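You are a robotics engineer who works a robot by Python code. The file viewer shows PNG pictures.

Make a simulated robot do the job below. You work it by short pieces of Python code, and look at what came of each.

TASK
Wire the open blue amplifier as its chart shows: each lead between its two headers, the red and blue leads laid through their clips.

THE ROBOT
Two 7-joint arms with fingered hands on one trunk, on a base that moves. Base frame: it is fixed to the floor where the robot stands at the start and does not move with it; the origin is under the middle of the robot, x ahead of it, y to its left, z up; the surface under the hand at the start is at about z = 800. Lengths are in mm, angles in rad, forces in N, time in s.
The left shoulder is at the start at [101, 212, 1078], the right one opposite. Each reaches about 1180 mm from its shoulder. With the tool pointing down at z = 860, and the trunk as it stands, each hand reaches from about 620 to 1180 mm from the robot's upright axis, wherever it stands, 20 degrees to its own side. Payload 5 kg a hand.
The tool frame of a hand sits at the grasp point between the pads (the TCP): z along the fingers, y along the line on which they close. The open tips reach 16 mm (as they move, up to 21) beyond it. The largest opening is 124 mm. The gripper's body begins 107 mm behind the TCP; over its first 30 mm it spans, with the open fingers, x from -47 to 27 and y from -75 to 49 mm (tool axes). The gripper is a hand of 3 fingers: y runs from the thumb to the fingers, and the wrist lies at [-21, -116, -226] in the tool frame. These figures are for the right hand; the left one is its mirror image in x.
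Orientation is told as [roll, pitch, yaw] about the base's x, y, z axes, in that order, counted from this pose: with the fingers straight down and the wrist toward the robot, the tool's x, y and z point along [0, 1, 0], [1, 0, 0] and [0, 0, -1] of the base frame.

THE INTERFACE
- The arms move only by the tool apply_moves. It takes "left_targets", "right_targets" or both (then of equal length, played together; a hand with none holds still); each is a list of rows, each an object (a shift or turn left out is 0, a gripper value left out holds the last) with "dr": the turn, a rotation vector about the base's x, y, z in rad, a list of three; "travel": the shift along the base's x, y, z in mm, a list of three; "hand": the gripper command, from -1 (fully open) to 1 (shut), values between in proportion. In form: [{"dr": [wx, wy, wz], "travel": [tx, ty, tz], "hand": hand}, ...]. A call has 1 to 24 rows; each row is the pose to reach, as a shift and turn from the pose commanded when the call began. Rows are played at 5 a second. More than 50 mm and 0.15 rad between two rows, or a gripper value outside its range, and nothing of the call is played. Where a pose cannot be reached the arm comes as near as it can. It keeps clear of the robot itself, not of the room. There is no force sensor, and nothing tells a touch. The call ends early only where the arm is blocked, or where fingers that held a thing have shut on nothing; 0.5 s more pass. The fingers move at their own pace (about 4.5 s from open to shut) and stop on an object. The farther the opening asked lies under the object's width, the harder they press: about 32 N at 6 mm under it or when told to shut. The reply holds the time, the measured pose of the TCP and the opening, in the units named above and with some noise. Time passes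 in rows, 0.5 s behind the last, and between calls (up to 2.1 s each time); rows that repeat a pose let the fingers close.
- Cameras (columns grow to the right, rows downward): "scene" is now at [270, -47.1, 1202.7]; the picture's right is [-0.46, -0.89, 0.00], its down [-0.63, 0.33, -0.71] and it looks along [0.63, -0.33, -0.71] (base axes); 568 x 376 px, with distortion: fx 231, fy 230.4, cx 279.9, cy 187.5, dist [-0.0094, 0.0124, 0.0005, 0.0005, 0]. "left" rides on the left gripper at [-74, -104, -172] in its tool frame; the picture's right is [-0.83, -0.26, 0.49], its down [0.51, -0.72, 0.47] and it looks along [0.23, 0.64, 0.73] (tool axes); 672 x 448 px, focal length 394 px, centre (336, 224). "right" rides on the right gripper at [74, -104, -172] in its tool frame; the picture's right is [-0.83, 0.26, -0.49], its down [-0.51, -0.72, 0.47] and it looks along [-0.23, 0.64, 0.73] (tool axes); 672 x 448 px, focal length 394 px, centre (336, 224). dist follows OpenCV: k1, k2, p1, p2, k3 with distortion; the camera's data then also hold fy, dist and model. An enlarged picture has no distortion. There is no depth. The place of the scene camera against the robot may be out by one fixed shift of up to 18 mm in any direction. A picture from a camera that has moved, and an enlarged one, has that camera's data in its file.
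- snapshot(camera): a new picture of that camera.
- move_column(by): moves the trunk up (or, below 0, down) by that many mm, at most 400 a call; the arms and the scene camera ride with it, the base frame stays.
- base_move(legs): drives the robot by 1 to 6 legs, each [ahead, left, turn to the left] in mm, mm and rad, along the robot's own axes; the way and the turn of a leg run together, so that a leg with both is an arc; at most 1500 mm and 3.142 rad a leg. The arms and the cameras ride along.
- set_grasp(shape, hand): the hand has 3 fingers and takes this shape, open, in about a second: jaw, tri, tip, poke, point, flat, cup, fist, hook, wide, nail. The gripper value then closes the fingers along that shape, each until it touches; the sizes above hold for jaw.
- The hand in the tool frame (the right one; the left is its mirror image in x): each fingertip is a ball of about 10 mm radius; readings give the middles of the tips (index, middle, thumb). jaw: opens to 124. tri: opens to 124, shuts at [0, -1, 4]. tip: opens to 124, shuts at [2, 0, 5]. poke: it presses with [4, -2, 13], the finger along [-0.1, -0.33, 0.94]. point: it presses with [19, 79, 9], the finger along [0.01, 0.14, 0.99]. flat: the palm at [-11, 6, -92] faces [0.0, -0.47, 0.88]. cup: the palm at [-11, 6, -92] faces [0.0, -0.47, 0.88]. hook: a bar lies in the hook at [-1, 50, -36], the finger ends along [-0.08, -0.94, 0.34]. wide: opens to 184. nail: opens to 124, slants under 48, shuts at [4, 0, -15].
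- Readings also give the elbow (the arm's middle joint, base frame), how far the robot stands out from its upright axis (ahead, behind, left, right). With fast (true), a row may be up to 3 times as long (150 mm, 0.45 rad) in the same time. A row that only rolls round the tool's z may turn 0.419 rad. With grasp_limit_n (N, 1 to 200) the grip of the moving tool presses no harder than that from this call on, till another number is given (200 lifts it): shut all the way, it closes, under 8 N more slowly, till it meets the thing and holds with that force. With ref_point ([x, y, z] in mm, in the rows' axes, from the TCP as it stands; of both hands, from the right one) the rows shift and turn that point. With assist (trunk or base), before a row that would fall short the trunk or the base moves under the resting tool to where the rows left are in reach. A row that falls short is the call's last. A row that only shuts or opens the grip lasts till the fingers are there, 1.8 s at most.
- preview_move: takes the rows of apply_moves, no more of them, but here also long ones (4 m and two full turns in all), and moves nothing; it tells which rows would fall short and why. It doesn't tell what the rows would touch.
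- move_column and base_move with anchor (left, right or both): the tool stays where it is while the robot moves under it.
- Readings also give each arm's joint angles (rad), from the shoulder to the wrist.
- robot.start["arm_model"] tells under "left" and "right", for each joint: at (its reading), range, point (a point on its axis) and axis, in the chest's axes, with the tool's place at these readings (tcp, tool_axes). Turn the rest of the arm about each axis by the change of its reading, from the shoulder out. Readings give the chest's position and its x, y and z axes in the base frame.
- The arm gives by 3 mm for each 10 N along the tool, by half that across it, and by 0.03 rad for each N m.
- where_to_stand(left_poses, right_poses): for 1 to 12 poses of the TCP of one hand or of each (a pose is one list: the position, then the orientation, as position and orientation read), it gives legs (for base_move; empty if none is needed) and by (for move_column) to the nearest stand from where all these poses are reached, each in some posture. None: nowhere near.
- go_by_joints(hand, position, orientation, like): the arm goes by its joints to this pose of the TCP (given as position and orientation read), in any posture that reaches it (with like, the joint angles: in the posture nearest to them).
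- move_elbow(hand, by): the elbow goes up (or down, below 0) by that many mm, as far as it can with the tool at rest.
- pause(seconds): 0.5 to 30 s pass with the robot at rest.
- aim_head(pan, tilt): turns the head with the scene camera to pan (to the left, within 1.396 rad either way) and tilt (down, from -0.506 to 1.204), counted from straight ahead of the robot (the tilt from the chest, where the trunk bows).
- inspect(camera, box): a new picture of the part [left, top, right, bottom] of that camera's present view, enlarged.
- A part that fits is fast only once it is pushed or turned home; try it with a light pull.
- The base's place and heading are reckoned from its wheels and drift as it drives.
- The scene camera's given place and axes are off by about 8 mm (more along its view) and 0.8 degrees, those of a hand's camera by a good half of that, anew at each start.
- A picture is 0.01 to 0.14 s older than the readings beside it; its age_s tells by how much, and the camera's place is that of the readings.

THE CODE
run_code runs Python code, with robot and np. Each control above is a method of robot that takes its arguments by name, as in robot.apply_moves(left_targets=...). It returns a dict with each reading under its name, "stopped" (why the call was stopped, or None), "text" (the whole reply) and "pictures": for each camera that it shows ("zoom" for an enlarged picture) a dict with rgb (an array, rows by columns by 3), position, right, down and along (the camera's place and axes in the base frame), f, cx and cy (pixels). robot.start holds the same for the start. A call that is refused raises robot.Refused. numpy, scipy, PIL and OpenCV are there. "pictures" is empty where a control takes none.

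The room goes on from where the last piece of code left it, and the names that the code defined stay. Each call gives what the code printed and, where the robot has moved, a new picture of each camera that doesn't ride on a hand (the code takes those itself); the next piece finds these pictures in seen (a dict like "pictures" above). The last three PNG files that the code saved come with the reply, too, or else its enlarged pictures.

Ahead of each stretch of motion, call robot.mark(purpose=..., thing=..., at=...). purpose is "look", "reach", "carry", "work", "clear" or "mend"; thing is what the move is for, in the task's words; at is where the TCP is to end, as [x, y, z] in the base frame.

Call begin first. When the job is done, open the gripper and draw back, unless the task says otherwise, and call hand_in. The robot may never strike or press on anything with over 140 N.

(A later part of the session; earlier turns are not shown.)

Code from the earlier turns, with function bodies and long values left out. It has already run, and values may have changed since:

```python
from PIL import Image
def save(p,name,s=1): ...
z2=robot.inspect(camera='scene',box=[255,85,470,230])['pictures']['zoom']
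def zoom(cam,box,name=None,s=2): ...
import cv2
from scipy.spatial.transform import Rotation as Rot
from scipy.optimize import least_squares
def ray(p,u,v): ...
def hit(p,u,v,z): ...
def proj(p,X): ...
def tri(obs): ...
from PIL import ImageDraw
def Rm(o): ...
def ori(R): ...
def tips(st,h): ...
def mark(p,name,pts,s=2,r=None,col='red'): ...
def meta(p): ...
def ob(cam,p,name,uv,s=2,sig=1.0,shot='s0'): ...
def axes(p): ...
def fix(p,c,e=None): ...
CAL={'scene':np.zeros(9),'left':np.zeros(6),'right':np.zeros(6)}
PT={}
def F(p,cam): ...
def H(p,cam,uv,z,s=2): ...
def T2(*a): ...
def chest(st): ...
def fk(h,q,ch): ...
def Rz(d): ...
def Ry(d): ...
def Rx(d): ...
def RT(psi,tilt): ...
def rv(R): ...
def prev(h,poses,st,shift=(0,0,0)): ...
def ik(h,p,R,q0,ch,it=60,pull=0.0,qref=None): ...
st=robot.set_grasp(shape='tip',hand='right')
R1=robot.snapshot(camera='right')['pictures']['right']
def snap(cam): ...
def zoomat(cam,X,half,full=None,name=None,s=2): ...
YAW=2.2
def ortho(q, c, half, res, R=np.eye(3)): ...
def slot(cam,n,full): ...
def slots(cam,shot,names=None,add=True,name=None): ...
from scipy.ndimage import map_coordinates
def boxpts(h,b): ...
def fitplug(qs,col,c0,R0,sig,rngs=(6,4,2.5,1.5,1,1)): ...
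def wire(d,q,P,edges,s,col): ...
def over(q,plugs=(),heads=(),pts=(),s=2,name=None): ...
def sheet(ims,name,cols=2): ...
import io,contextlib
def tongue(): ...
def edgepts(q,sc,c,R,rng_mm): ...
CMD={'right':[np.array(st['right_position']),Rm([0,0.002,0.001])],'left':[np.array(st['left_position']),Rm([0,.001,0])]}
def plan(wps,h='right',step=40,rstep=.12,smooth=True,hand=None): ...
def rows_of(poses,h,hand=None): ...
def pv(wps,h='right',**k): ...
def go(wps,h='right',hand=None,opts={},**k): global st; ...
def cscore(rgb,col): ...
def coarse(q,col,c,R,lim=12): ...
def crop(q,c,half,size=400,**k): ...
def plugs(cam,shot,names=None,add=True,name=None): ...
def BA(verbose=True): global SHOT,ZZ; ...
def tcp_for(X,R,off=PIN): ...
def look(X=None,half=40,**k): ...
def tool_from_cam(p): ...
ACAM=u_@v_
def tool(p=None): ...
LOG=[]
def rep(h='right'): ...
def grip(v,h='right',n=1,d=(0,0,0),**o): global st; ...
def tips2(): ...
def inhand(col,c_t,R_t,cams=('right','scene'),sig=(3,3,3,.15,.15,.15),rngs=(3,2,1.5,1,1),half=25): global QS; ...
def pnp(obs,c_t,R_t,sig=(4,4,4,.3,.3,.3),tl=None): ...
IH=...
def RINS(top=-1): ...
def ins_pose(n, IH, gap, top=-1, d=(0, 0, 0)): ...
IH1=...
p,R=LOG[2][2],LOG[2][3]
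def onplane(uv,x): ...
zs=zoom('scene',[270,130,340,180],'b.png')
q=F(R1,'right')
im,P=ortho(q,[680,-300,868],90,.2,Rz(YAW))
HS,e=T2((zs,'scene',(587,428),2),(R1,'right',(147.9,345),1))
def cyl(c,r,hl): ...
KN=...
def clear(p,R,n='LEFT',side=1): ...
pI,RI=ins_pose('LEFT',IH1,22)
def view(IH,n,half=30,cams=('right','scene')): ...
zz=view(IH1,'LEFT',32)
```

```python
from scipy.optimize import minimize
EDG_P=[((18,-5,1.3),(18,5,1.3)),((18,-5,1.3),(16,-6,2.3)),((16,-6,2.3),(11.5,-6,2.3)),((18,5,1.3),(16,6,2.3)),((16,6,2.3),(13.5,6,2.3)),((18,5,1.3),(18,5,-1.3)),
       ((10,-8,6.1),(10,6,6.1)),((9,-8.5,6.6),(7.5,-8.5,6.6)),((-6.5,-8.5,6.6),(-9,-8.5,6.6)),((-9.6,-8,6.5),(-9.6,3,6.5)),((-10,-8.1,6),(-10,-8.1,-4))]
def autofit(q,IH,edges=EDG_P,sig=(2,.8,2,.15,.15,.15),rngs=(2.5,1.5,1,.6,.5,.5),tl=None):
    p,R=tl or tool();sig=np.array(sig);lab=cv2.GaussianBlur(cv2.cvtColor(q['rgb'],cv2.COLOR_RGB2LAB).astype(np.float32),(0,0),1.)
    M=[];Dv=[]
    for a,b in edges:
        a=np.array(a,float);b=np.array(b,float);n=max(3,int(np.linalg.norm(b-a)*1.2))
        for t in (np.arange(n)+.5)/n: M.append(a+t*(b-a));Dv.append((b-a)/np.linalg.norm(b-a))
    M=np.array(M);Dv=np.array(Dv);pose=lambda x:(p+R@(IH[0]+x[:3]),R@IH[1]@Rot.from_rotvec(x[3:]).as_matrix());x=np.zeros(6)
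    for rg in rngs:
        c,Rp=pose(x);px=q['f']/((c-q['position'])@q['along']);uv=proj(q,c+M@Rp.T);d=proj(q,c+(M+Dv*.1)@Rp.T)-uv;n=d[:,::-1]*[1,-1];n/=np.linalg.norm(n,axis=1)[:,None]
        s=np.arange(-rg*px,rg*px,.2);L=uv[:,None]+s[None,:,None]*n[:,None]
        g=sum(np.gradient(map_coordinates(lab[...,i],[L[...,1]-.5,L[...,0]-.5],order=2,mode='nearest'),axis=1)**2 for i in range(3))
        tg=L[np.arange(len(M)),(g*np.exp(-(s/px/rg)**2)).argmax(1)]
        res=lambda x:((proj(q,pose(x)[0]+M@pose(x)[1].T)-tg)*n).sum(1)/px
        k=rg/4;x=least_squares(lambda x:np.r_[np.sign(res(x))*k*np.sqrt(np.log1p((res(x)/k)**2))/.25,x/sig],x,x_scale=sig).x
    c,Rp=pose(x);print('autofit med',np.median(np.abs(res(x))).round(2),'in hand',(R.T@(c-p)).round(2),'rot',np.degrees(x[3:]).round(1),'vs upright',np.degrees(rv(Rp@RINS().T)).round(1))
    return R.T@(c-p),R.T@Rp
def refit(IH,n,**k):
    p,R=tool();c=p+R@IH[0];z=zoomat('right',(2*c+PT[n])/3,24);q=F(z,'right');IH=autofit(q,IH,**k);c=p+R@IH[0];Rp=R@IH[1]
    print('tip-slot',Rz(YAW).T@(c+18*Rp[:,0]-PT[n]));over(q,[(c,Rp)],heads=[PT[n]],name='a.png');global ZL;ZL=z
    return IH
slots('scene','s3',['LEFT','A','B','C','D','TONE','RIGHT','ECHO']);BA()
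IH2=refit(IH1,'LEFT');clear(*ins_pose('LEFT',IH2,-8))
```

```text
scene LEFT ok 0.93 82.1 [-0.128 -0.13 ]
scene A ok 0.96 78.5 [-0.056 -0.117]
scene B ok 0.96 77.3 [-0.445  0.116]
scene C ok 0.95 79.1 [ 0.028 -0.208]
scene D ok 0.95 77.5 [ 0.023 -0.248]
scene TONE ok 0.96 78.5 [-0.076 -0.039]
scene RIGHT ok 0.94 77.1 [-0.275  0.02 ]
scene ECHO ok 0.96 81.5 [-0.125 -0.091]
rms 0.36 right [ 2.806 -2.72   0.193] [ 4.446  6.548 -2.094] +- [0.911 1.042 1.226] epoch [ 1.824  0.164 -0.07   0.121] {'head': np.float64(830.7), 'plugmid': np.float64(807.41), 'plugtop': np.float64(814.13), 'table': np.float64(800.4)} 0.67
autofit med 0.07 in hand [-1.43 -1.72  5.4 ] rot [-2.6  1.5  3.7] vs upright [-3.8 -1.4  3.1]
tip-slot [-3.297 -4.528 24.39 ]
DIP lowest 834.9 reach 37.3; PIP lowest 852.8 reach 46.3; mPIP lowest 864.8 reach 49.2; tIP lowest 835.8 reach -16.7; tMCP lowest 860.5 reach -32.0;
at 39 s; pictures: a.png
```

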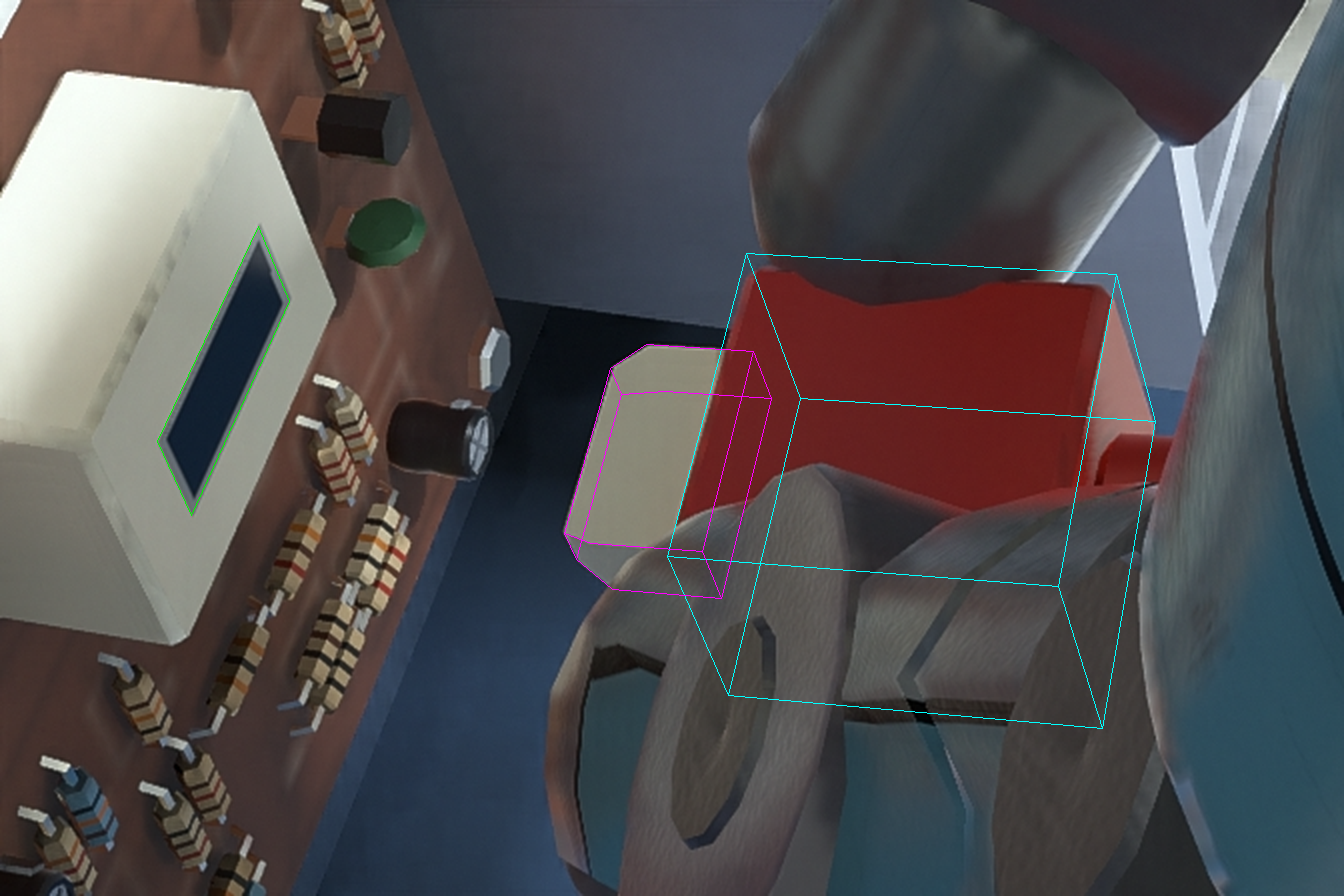

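```python
import inspect as _i
VRAY=np.array([-74,104,179.]);VRAY/=np.linalg.norm(VRAY)
def setdepth(IH,dep):
    cam=np.array([74,-104,-172.])+ACAM.T@CAL['right'][:3];d=IH[0]+8*IH[1][:,0]-cam;d/=np.linalg.norm(d)
    return IH[0]+d*(dep-IH[0]@VRAY)/(d@VRAY),IH[1]
def tipmid(): return np.array(st['right_fingertips'])[::2].mean(0)
DEP=IH[0]@VRAY-.8;print(DEP,IH2[0]@VRAY)
def refit(IH,n,dep=None,**k):
    p,R=tool();c=p+R@IH[0];z=zoomat('right',(2*c+PT[n])/3,24);q=F(z,'right');IH=autofit(q,IH,**k);print('free depth',(IH[0]@VRAY).round(2),'tips',(tipmid()@VRAY).round(2))
    if dep is not None: IH=setdepth(IH,dep)
    c=p+R@IH[0];Rp=R@IH[1]
    print('tip-slot',Rz(YAW).T@(c+18*Rp[:,0]-PT[n]));over(q,[(c,Rp)],heads=[PT[n]],name='a.png');global ZL;ZL=z
    return IH
def servo(n,IH,gap,top=-1,d=(0,0,0),extra=np.eye(3),rot=True):
    p,R=tool();Rd=extra@RINS(top)@IH[1].T if rot else R
    pd=PT[n]+[0,0,gap]+np.array(d)-Rd@(IH[0]+18*IH[1][:,0])
    return CMD['right'][0]+pd-p,Rd@R.T@CMD['right'][1]
IH2=setdepth(IH2,DEP)
pc,Rc=servo('LEFT',IH2,3,extra=Rz(2.5))
go([(pc,Rc,7)],smooth=False)
IH3=refit(IH2,'LEFT',DEP);z=zoomat('scene',PT['LEFT'],30,name='b.png')
```

```text
6.829268996793341 4.0622581389523935
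t 39.7 pos [682.9, -325.6, 853.6] err [-0.6 -0.7 -0.1] cam err [-0.8  0.6  0.5] [-0.17  0.2   0.44] w 10.7 tips [[3.7, 13.8, 5.5], [3.4, -18.9, 3.6]] 
  q [0.888, 1.093, -0.368, 1.627, 1.957, -0.873, -2.007] elb [102.3, -530.2, 994.9]
autofit med 0.09 in hand [-1.18 -1.78  5.84] rot [ 1.1 -1.2 -0.6] vs upright [0.5 1.2 1.4]
free depth 4.31 tips 1.3
tip-slot [0.303 3.364 1.654]
at 40 s; pictures: scene, a.png, b.png
```

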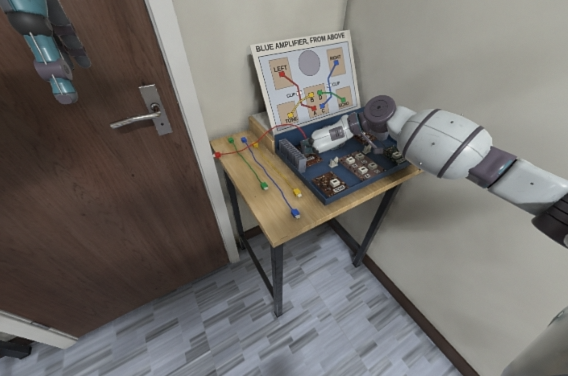

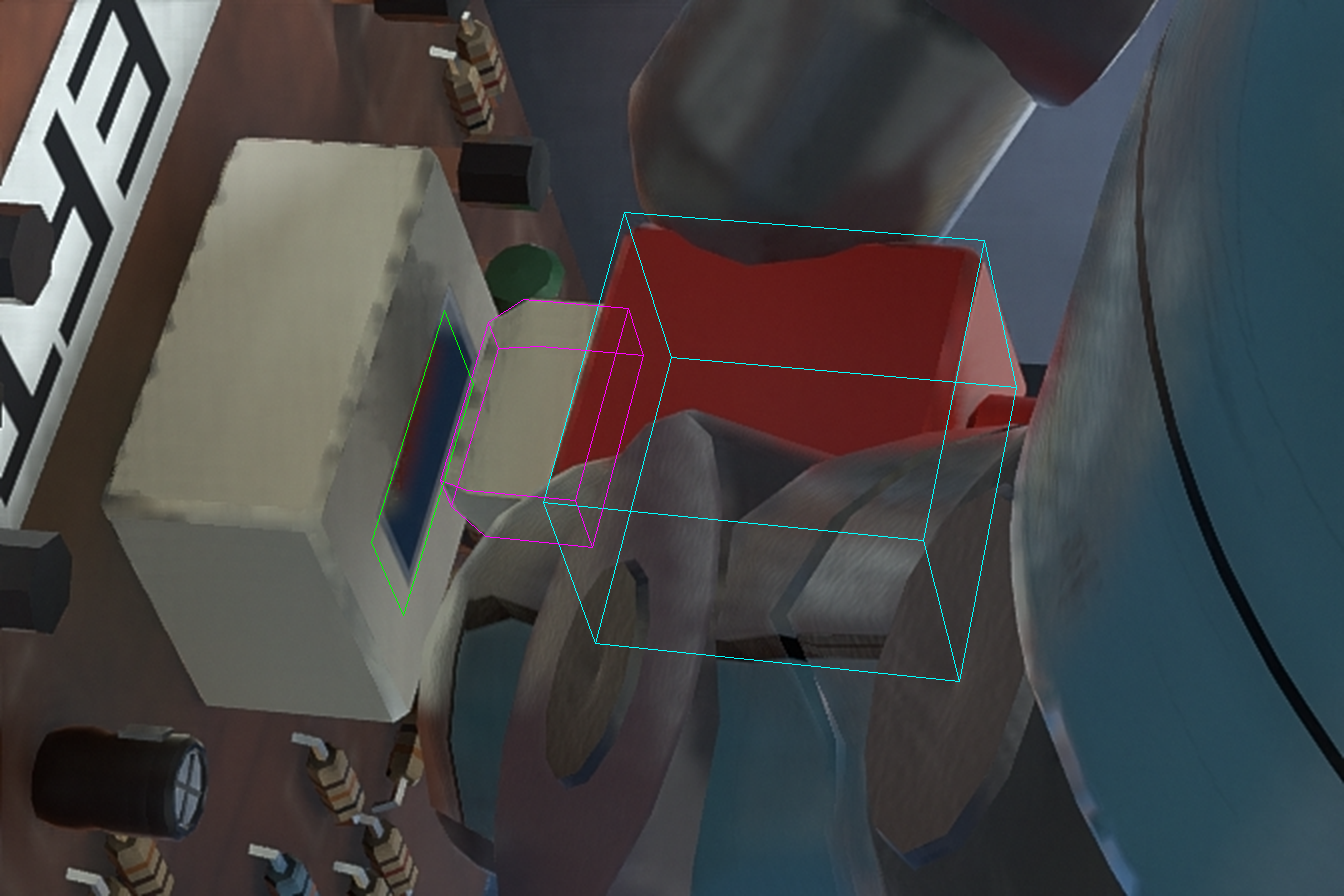

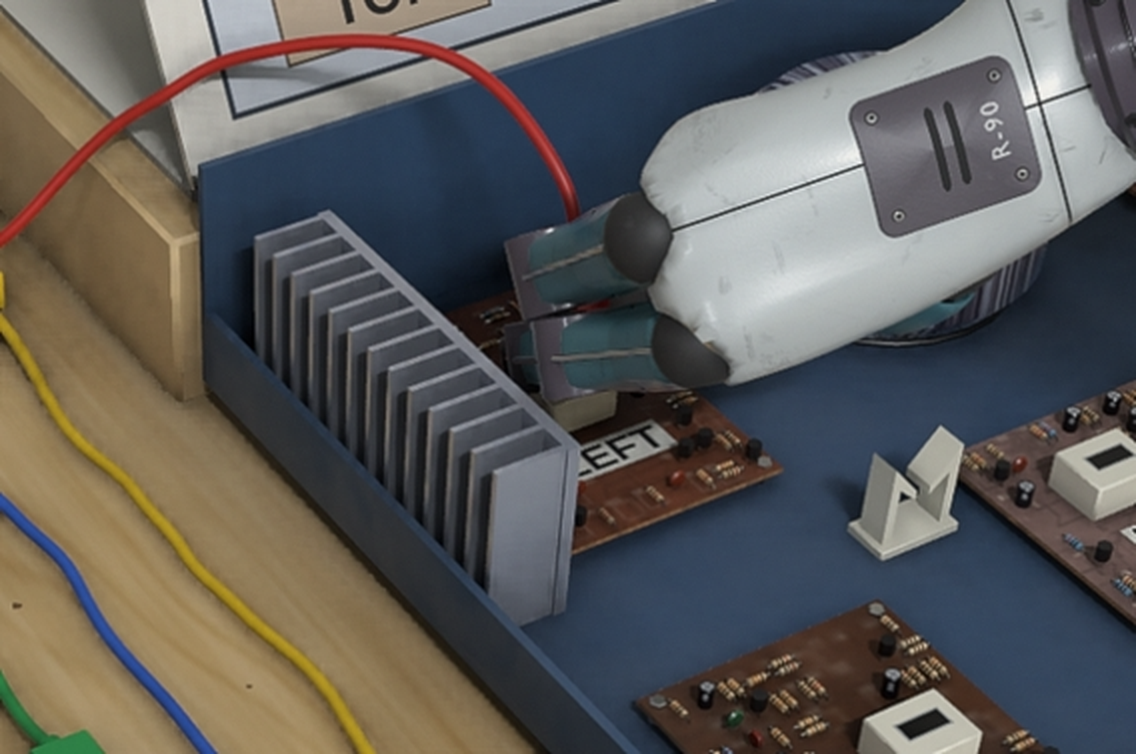

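```python
def edge_targets(q,P,Dv,rg):
    if 'lab1' not in q: q['lab1']=cv2.GaussianBlur(cv2.cvtColor(q['rgb'],cv2.COLOR_RGB2LAB).astype(np.float32),(0,0),1.)
    px=q['f']/((P.mean(0)-q['position'])@q['along']);uv=proj(q,P);d=proj(q,P+.1*Dv)-uv;n=d[:,::-1]*[1,-1];n/=np.linalg.norm(n,axis=1)[:,None]
    return uv,n,px
def hedges(q,n,slot=True):
    v=Rz(YAW).T@(q['position']-PT[n]);sx,sy=np.sign(v[:2]);a,b,h=HDIM
    E=[((sx*a,-sy*b,-2),(sx*a,-sy*b,-h+1)),((-sx*a,sy*b,-2),(-sx*a,sy*b,-h+1)),((sx*a,-b+1,-h),(sx*a,b-1,-h)),((-a+1,sy*b,-h),(a-1,sy*b,-h)),((sx*(a-1),-sy*b,-.3),(0,-sy*b,-.3))]
    if slot: E+=[((sx*2.9,-6,0),(sx*2.9,6,0)),((-2.5,6.6,0),(2.5,6.6,0)),((-2.5,-6.6,0),(2.5,-6.6,0))]*2
    M=[];Dv=[]
    for a_,b_ in E:
        a_=np.array(a_,float);b_=np.array(b_,float)
        for t in np.linspace(0,1,12): M.append(a_+t*(b_-a_));Dv.append((b_-a_)/np.linalg.norm(b_-a_))
    return PT[n]+np.array(M)@Rz(YAW).T,np.array(Dv)@Rz(YAW).T
HDIM=[8.9,11.9,12.6]
def findhead(q,n,slot=True,lim=3.5,show=False):
    P,Dv=hedges(q,n,slot);uv,nn,px=edge_targets(q,P,Dv,1);lab=q['lab1'];gx=cv2.Sobel(lab,cv2.CV_32F,1,0)/8;gy=cv2.Sobel(lab,cv2.CV_32F,0,1)/8
    s=np.arange(-lim*px,lim*px,.5);DX,DY=np.meshgrid(s,s);sc=np.zeros(DX.shape)
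    for (u,v),(a,b) in zip(uv,nn):
        mx=(u+DX-.5).astype(np.float32);my=(v+DY-.5).astype(np.float32)
        sc+=np.minimum(np.linalg.norm(cv2.remap(gx,mx,my,cv2.INTER_LINEAR)*a+cv2.remap(gy,mx,my,cv2.INTER_LINEAR)*b,axis=2),14)
    sc=cv2.GaussianBlur(sc,(0,0),.3*px);k=np.unravel_index(sc.argmax(),sc.shape);d=np.array([DX[k],DY[k]])
    o,r_=ray(q,*(proj(q,PT[n])+d));X=o+r_*np.linalg.norm(PT[n]-o)
    return X,uv+d
def rel(IH,n,dep=None,slot=True,fit=True,**k):
    global ZL,REL,IHN
    p,R=tool();c=p+R@IH[0];z=zoomat('right',(c+PT[n])/2-[0,0,2],26);q=F(z,'right');ZL=z
    if fit:
        IH=autofit(q,IH,**k);print('free depth',(IH[0]@VRAY).round(2),'tips',(tipmid()@VRAY).round(2))
        if dep is not None: IH=setdepth(IH,dep)
    X,uv=findhead(q,n,slot);r_=X-q['position'];r_/=np.linalg.norm(r_)
    off=np.mean([(l[0]+l[2])/2-l[4] for l in LOG[-3:]],0);pe=(p+np.array(st['right_position'])+2*(CMD['right'][0]+off))/4
    X=X-r_*((pe-p)@r_);c=p+R@IH[0];Rp=R@IH[1];REL=c+18*Rp[:,0]-X
    print('tip-slot',(Rz(YAW).T@REL).round(2),'cam shift',(X-PT[n]).round(1),'true-cmd',(p-(X-PT[n])-CMD['right'][0]).round(1))
    im=over(q,[(c,Rp)],heads=[X],s=1.6);d=ImageDraw.Draw(im)
    for u,v in uv*1.6: d.point([u,v],fill='yellow');d.point([u+1,v],fill='yellow')
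    im.save('a.png');IHN=IH;return IH
IH3=rel(IH3,'LEFT',DEP)
```

```text
autofit med 0.08 in hand [-1.12 -1.85  5.68] rot [-0.2 -0.   0.1] vs upright [0.4 1.3 1.6]
free depth 4.13 tips 1.3
tip-slot [0.41 1.93 1.79] cam shift [-0.2  1.4 -0.1] true-cmd [-0.6 -0.8  0.7]
at 40 s; pictures: a.png
```

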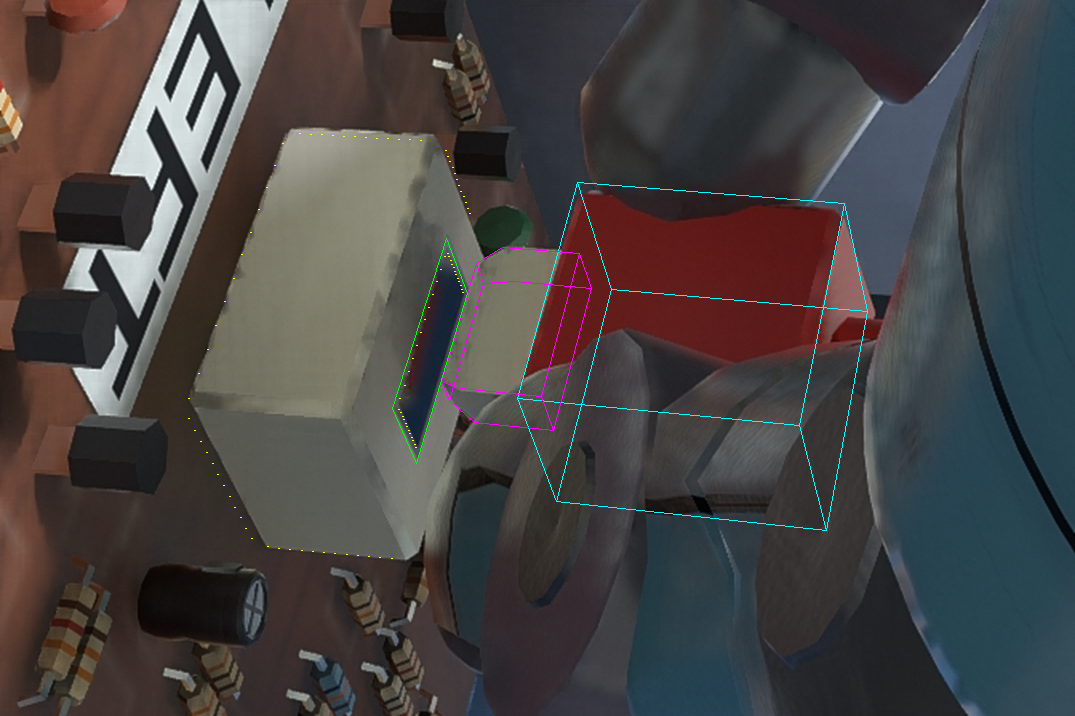

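```python
robot.mark(purpose='work',thing='red lead, plug into header LEFT',at=(CMD['right'][0]+[0,-1.7,-11]).tolist())
def nudge(ds,h='right',hand=None,**o):
    global st
    rows=[dict(travel=list(map(float,d))) for d in ds]
    if hand is not None:
        for r in rows: r['hand']=float(hand)
    st=robot.apply_moves(**{h+'_targets':rows},**o);CMD[h][0]=CMD[h][0]+ds[-1]
    if st['stopped']: print('STOPPED',st['stopped'])
    rep(h)
nudge([(0,-1.6,-.3),(0,-1.7,-2.5),(0,-1.7,-5.5)])
IH4=rel(IH3,'LEFT',DEP,edges=EDG_P[2:3]+EDG_P[4:5]+EDG_P[6:]);save(ZL,'b.png',1.6)
```

```text
t 40.7 pos [681.7, -328.0, 850.7] err [-1.8 -1.4  2.5] cam err [-1.9 -1.8  1. ] [-0.36  0.22  0.41] w 11.5 tips [[3.7, 13.8, 5.5], [2.6, -17.3, 3.8]] 
  q [0.881, 1.091, -0.363, 1.62, 1.958, -0.874, -2.019] elb [100.3, -531.8, 996.8]
autofit med 0.12 in hand [-1.61 -1.27  5.69] rot [-0.4  1.7 -0.9] vs upright [ 1.3 -0.3  1.9]
free depth 4.58 tips 1.9
tip-slot [ 0.35 -0.67 -2.5 ] cam shift [-0.9  0.4 -0.4] true-cmd [-1.  -2.3  1.3]
at 41 s; pictures: scene, a.png, b.png
```

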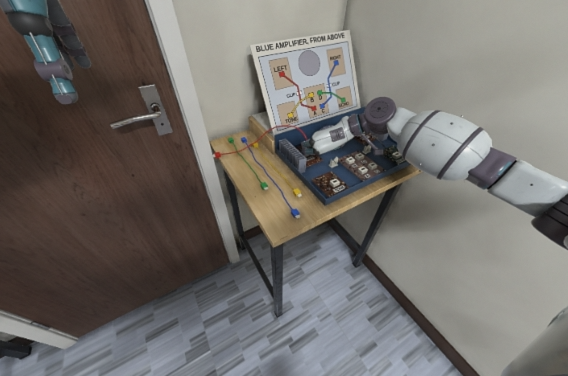

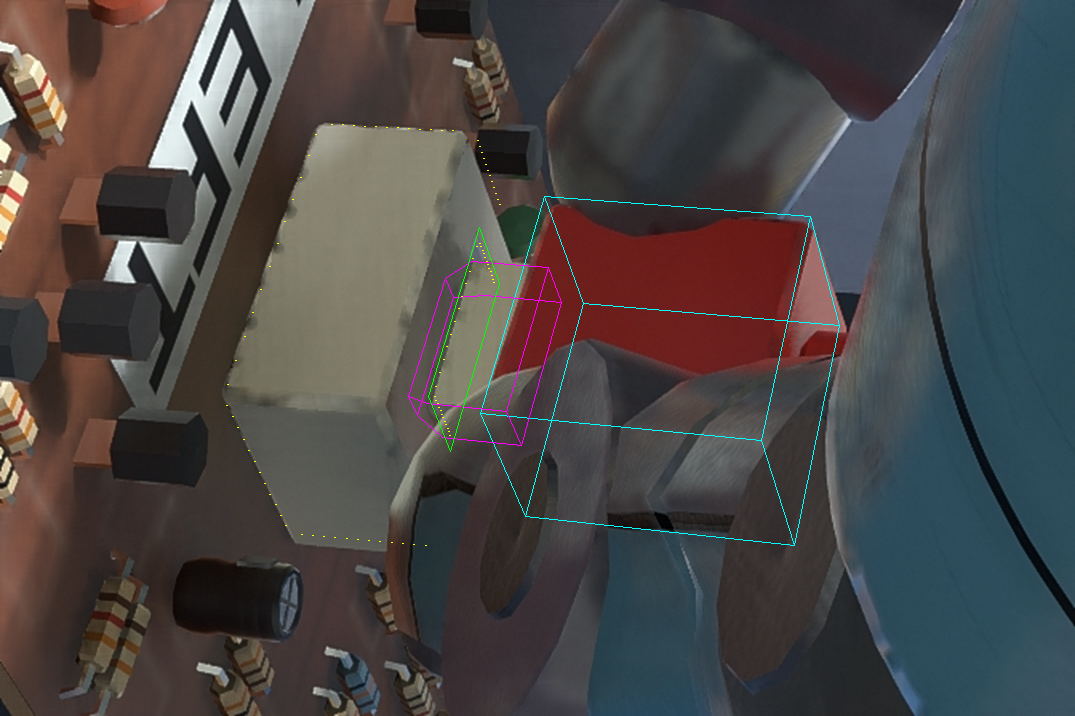

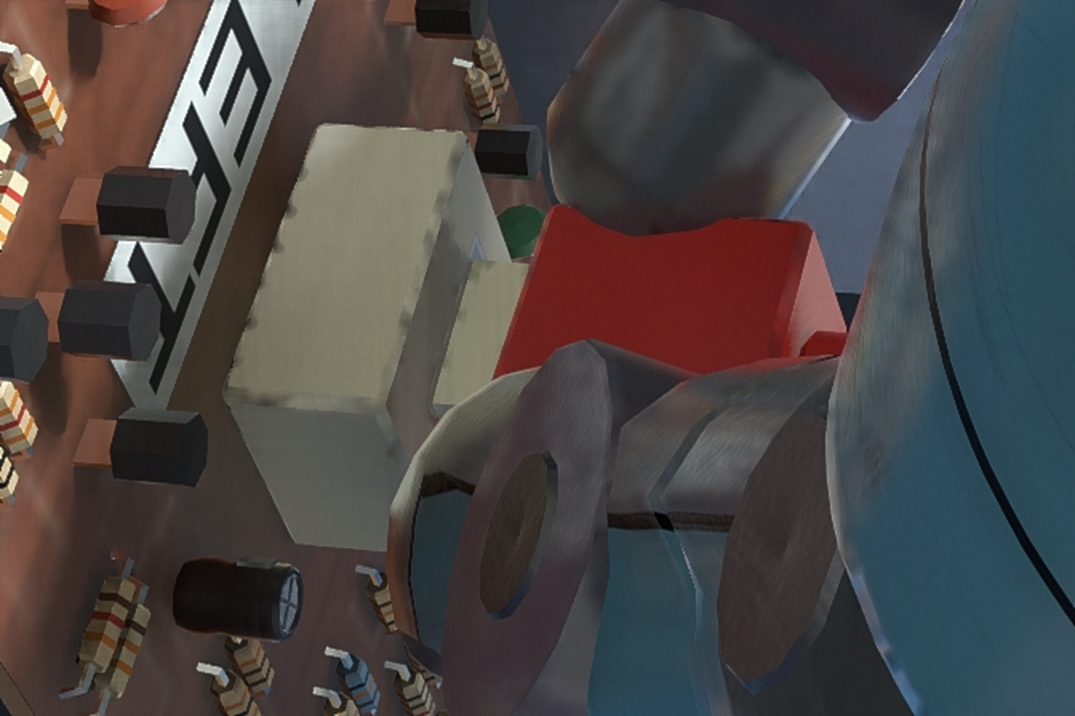

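```python
nudge([(.5,.6,-2.5),(.7,.7,-5),(.7,.7,-7.5),(.7,.7,-9)])
EDG_B=EDG_P[6:]
IH4=rel(IH4,'LEFT',6,slot=False,edges=EDG_B);save(ZL,'b.png',1.6)
```

```text
t 41.9 pos [683.3, -327.2, 843.7] err [-0.9 -1.3  4.5] cam err [-3.  -1.5  3.9] [-0.29  0.11  0.36] w 10.1 tips [[2.9, 13.4, 4.7], [3.1, -18.1, 2.6]] 
  q [0.876, 1.08, -0.363, 1.613, 1.955, -0.873, -2.03] elb [102.3, -529.5, 991.7]
autofit med 0.08 in hand [-3.   -0.22 10.17] rot [ 3.4 -9.6  0.6] vs upright [ 0.2  9.2 -1.5]
free depth 9.19 tips 0.85
tip-slot [-2.   -1.06 -8.76] cam shift [-2.   0.3 -0.2] true-cmd [-1.  -1.8  4.1]
at 42 s; pictures: scene, a.png, b.png
```

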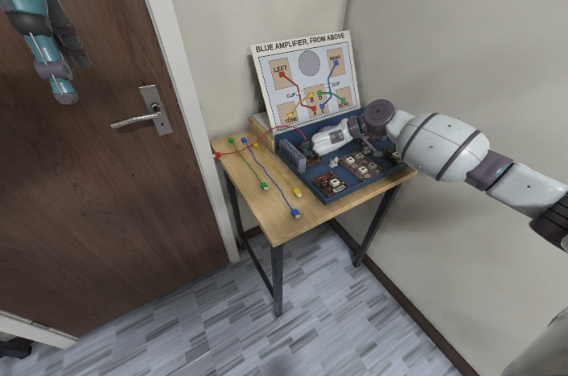

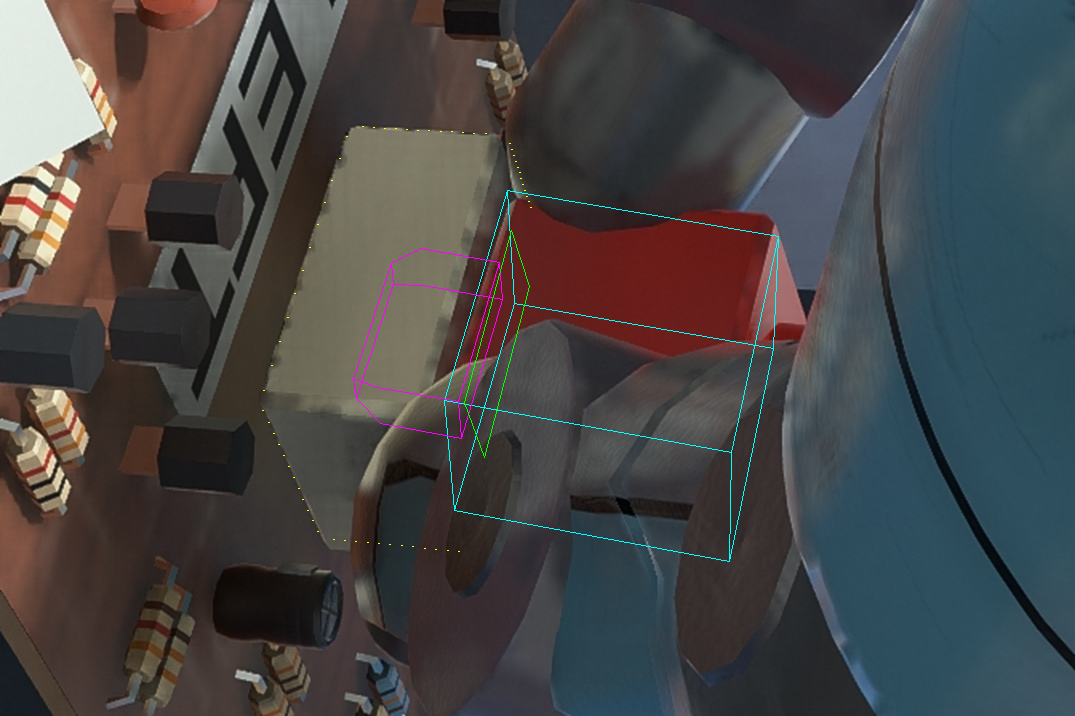

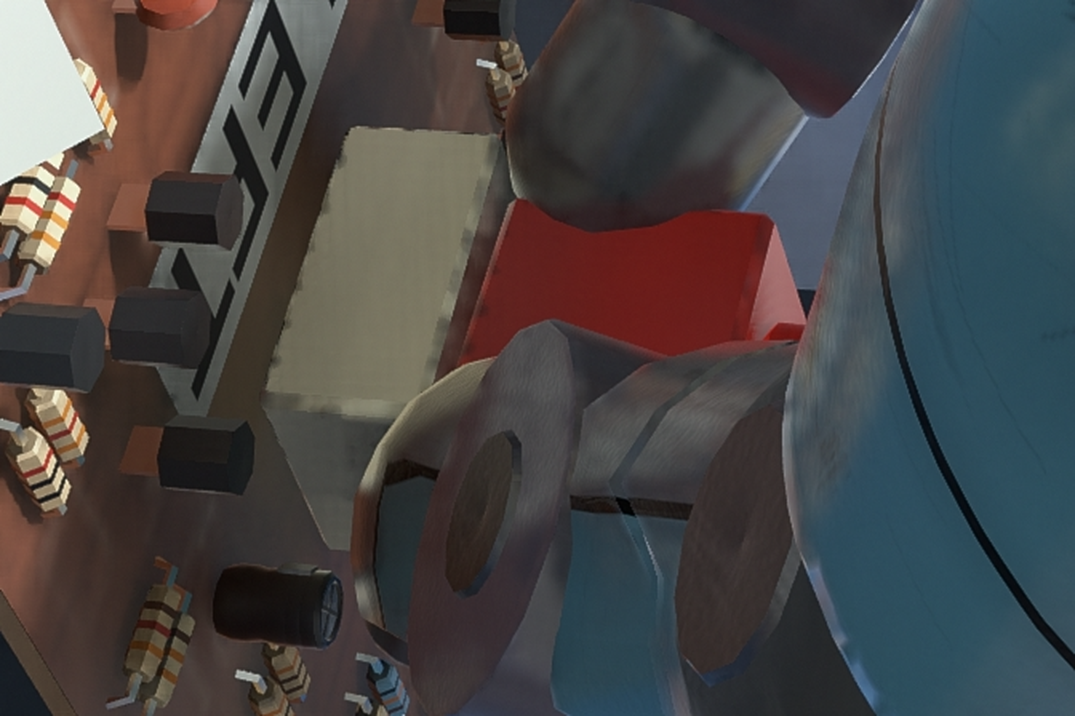

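```python
def seat(n,top=-1,edges=None,name='a.png'):
    p,R=tool();z=zoomat('right',PT[n]+[0,0,4],24);q=F(z,'right');X,uv=findhead(q,n,False)
    Rp=RINS(top);c=X+[0,0,10]
    with contextlib.redirect_stdout(io.StringIO()):
        c,Rp=autofit(q,(c,Rp),edges=edges or EDG_B,sig=(.15,.3,3,.03,.02,.02),tl=(np.zeros(3),np.eye(3)),rngs=(2,1,.6,.5))
    print('seat: centre-ideal',(c-X-[0,0,10]).round(2),'tilt',np.degrees(rv(Rp@RINS(top).T)).round(1),'true-cmd',(p-(X-PT[n])-CMD['right'][0]).round(1),'in hand',(R.T@(c-p)).round(1))
    a=crop(q,X+[0,0,5],22,600);b=crop(q,X+[0,0,5],22,600,plugs=[(X+[0,0,10],RINS(top))]);sheet([a,b],name)
seat('LEFT')
```

```text
seat: centre-ideal [ 0.01 -0.21  0.3 ] tilt [0.6 0.9 0.4] true-cmd [-2.1 -2.5  4.5] in hand [-2.8  0.2  7.3]
at 42 s; pictures: a.png
```

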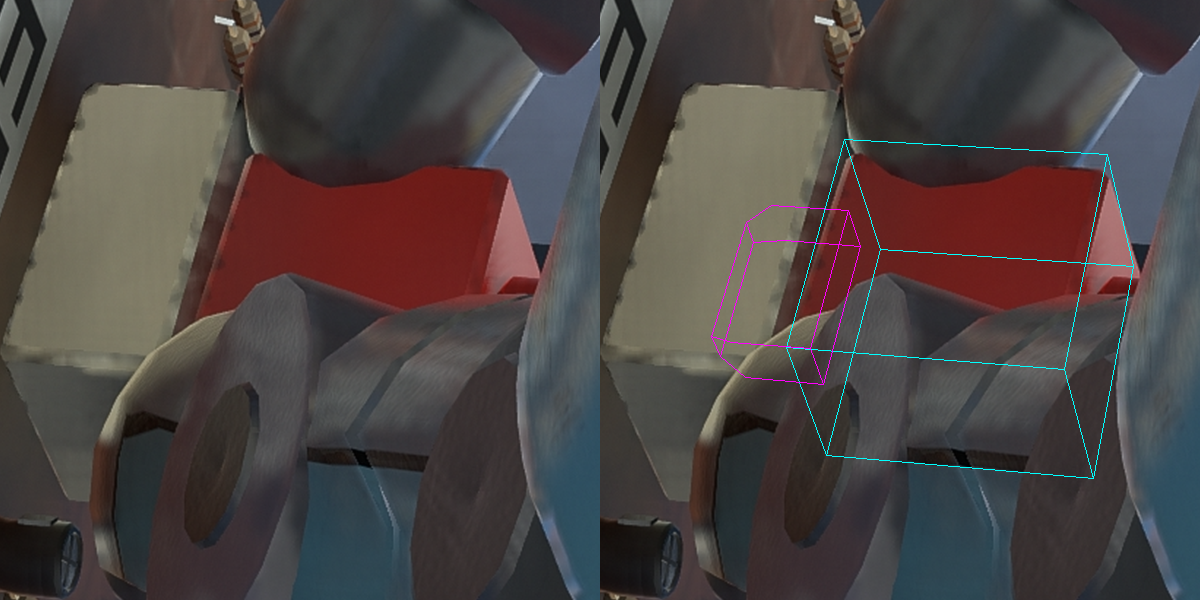

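```python
nudge([(0,0,-1.8),(0,0,-1.8),(0,0,2.5),(0,0,6)])
seat('LEFT')
```

```text
t 43.2 pos [682.2, -328.0, 844.5] err [-2.  -2.1 -0.7] cam err [-0.9 -1.3 -0.5] [-0.49  0.27  0.43] w 9.9 tips [[2.9, 13.4, 4.7], [4.2, -18.3, 2.9]] 
  q [0.88, 1.082, -0.365, 1.614, 1.95, -0.876, -2.021] elb [102.2, -530.4, 993.8]
seat: centre-ideal [-0.   -0.1   0.09] tilt [1.  0.2 0. ] true-cmd [-0.3 -1.8 -0.3] in hand [-0.5 -0.4  6.8]
at 43 s; pictures: scene, a.png
```

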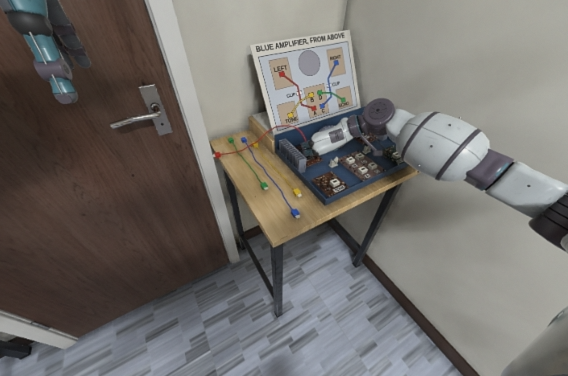

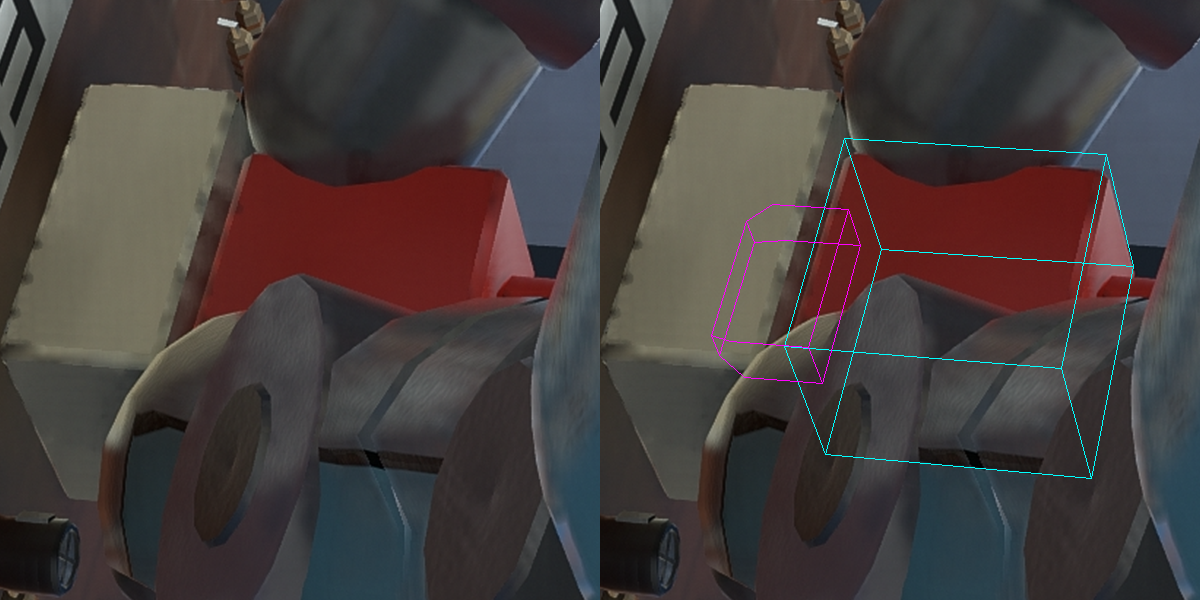

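```python
zA=zoomat('scene',[840,-50,807],30,name='a.png');zB=zoomat('left',[840,-50,807],60,name='b.png');print(zB is None)
```

```text
False
at 43 s; pictures: a.png, b.png
```

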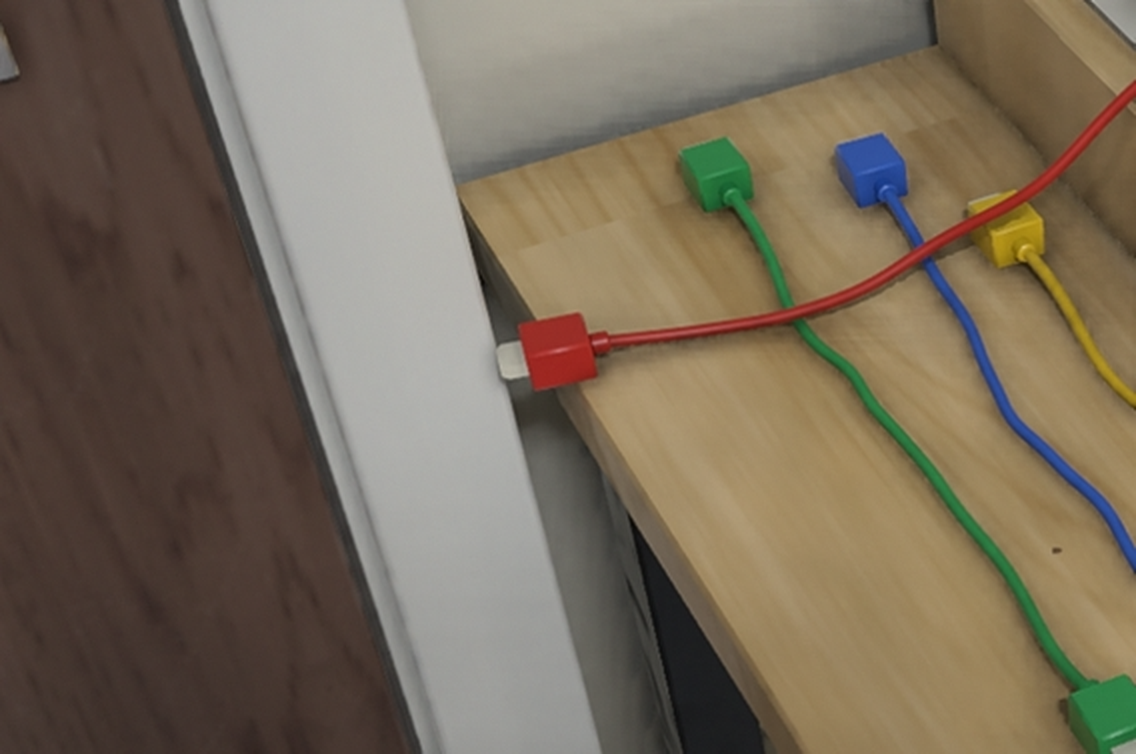

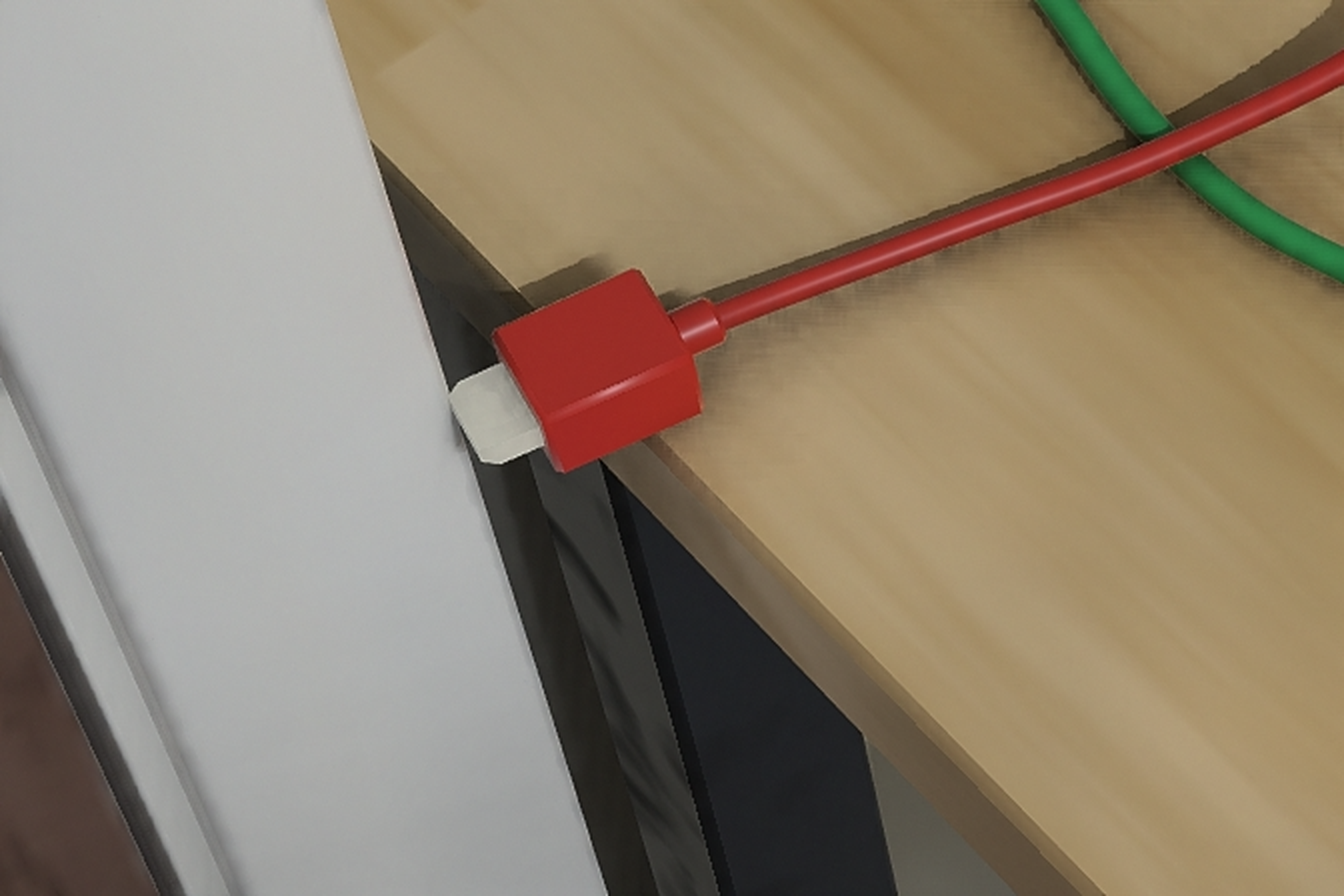

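```python
def fitfree(col,c0,R0,cams=('scene','left'),sig=(5,5,2,.15,.15,.2),half=25,rngs=(3,2,1.5,1,1),do_coarse=True):
    qs=[F(z,cam) for cam in cams for z in [zoomat(cam,c0,half)] if z is not None];c0=np.array(c0,float)
    if do_coarse:
        cs_=[coarse(q,col,c0,R0) for q in qs];print('coarse',cs_);c0=np.mean(cs_,0)
        for q,c in zip(qs,cs_): q['position']=q['position']+c0-c
    c,R=fitplug(qs,col,c0,R0,sig,rngs)
    sheet([crop(q,c,26,500,plugs=[(c,R)]) for q in qs],'a.png',3);print(c,'ypr',Rot.from_matrix(R).as_euler('ZYX',degrees=True));return c,R
X0=H(zB,'left',(598,365),807.4);print(X0,H(zB,'left',(450,400),807.4),H(zB,'left',(497,332),814)-H(zB,'left',(635,268),814))
cF,RF=fitfree('red',X0,Rz(66))
Rg=RT(66-90,45);pg=tcp_for(cF+[0,0,4],Rg)
p,R=CMD['right']
W=[(p-R[:,2]*45+[0,-4,12],R,16),((665,-300,965),RT(65,-20)),((780,-110,930),Rg),(pg-Rg[:,2]*35,Rg,25)]
pv(W+[(pg,Rg)])
```

```text
[857.101 -49.93  807.4  ] [864.336 -32.456 807.4  ] [ 2.358 18.709  0.   ]
coarse [array([854.007, -51.549, 807.4  ]), array([856.046, -50.753, 807.4  ])]
  fit red 135 pts, med 0.09 x [ 0.78 -0.5  -1.06] [ 0.3  1.6 14.7]
[855.8   -50.64  806.344] ypr [80.74   1.582  0.522]
24 every row is in reach
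right fingertips at the last pose, as now bent (base frame): [[869.0, -57.0, 812.0], [826.0, -111.0, 855.0], [839.0, -45.0, 814.0]]
at 43 s; pictures: scene, a.png
```

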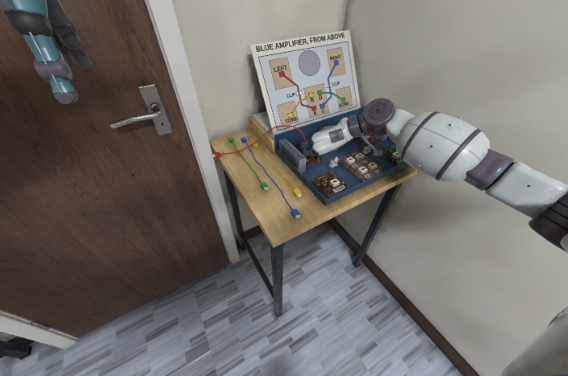

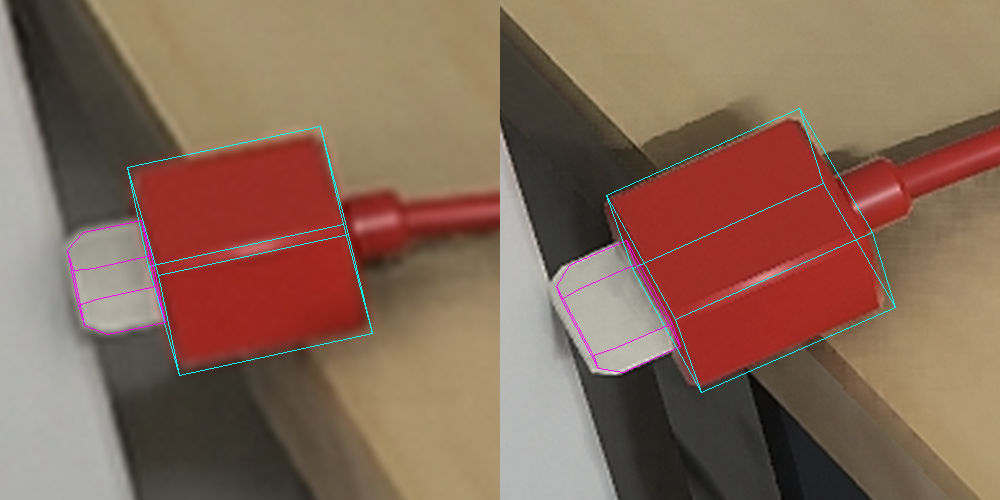

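```python
cF=np.array([855,-51,807.4]);Rg=RT(80.7-90,45);pg=tcp_for(cF+[0,0,4.6],Rg)
robot.mark(purpose='clear',thing='red lead, plug in LEFT',at=[650,-333,890])
nudge([(0,-.3,-1),(0,-.8,-1),(0,-1.2,-1)],hand=.57)
p,R=CMD['right']
go([(p-R[:,2]*45+[0,-3,14],R,16)],smooth=False)
robot.mark(purpose='reach',thing='red lead, other plug',at=pg.tolist())
go([((650,-290,965),RT(70,-25)),((800,-115,935),Rg),(pg-Rg[:,2]*35,Rg,25)],hand=.38)
cF2,RF2=fitfree('red',cF,Rz(80.7),cams=('right','scene','left'),sig=(5,5,.1,.02,.02,.1))
zS=zoom('scene',[190,70,430,250],'b.png');save(snap('right'),'c.png',1.3)
```

```text
t 44.5 pos [683.5, -329.8, 843.4] err [-0.7 -2.7 -0.8] cam err [-1.2 -3.  -0.9] [-0.36  0.19  0.4 ] w 29.3 tips [[3.4, 22.1, 5.8], [2.2, -24.8, 2.5]] 
  q [0.878, 1.079, -0.36, 1.607, 1.955, -0.88, -2.032] elb [101.1, -527.5, 991.3]
t 45.8 pos [649.7, -337.5, 887.6] err [-1.1 -2.  -0.2] cam err [-2.1 -1.5 -0.3] [-0.36  0.17  0.35] w 29.4 tips [[1.9, 22.9, 4.9], [0.6, -23.7, 4.0]] 
  q [0.792, 1.199, -0.291, 1.723, 2.028, -0.843, -1.99] elb [71.8, -554.6, 1034.6]
t 52.0 pos [849.8, -81.0, 840.4] err [-1.1 -1.2  0.7] cam err [-1.6 -1.6 -0.1] [ 0.17 -0.05  0.03] w 39.5 tips [[1.7, 29.0, 5.0], [0.2, -30.1, 2.8]] 
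  q [1.276, 0.597, -0.614, 1.356, 1.101, -0.819, 0.714] elb [288.2, -365.3, 924.3]
coarse [array([853.876, -52.512, 807.4  ]), array([854.7 , -51.45, 807.4 ]), array([856.136, -49.698, 807.4  ])]
  fit red 179 pts, med 0.11 x [ 0.17  0.   -0.13] [-0.2  1.2  0.1]
[854.928 -51.047 807.274] ypr [80.846  1.178 -0.225]
at 52 s; pictures: scene, a.png, b.png, c.png
```

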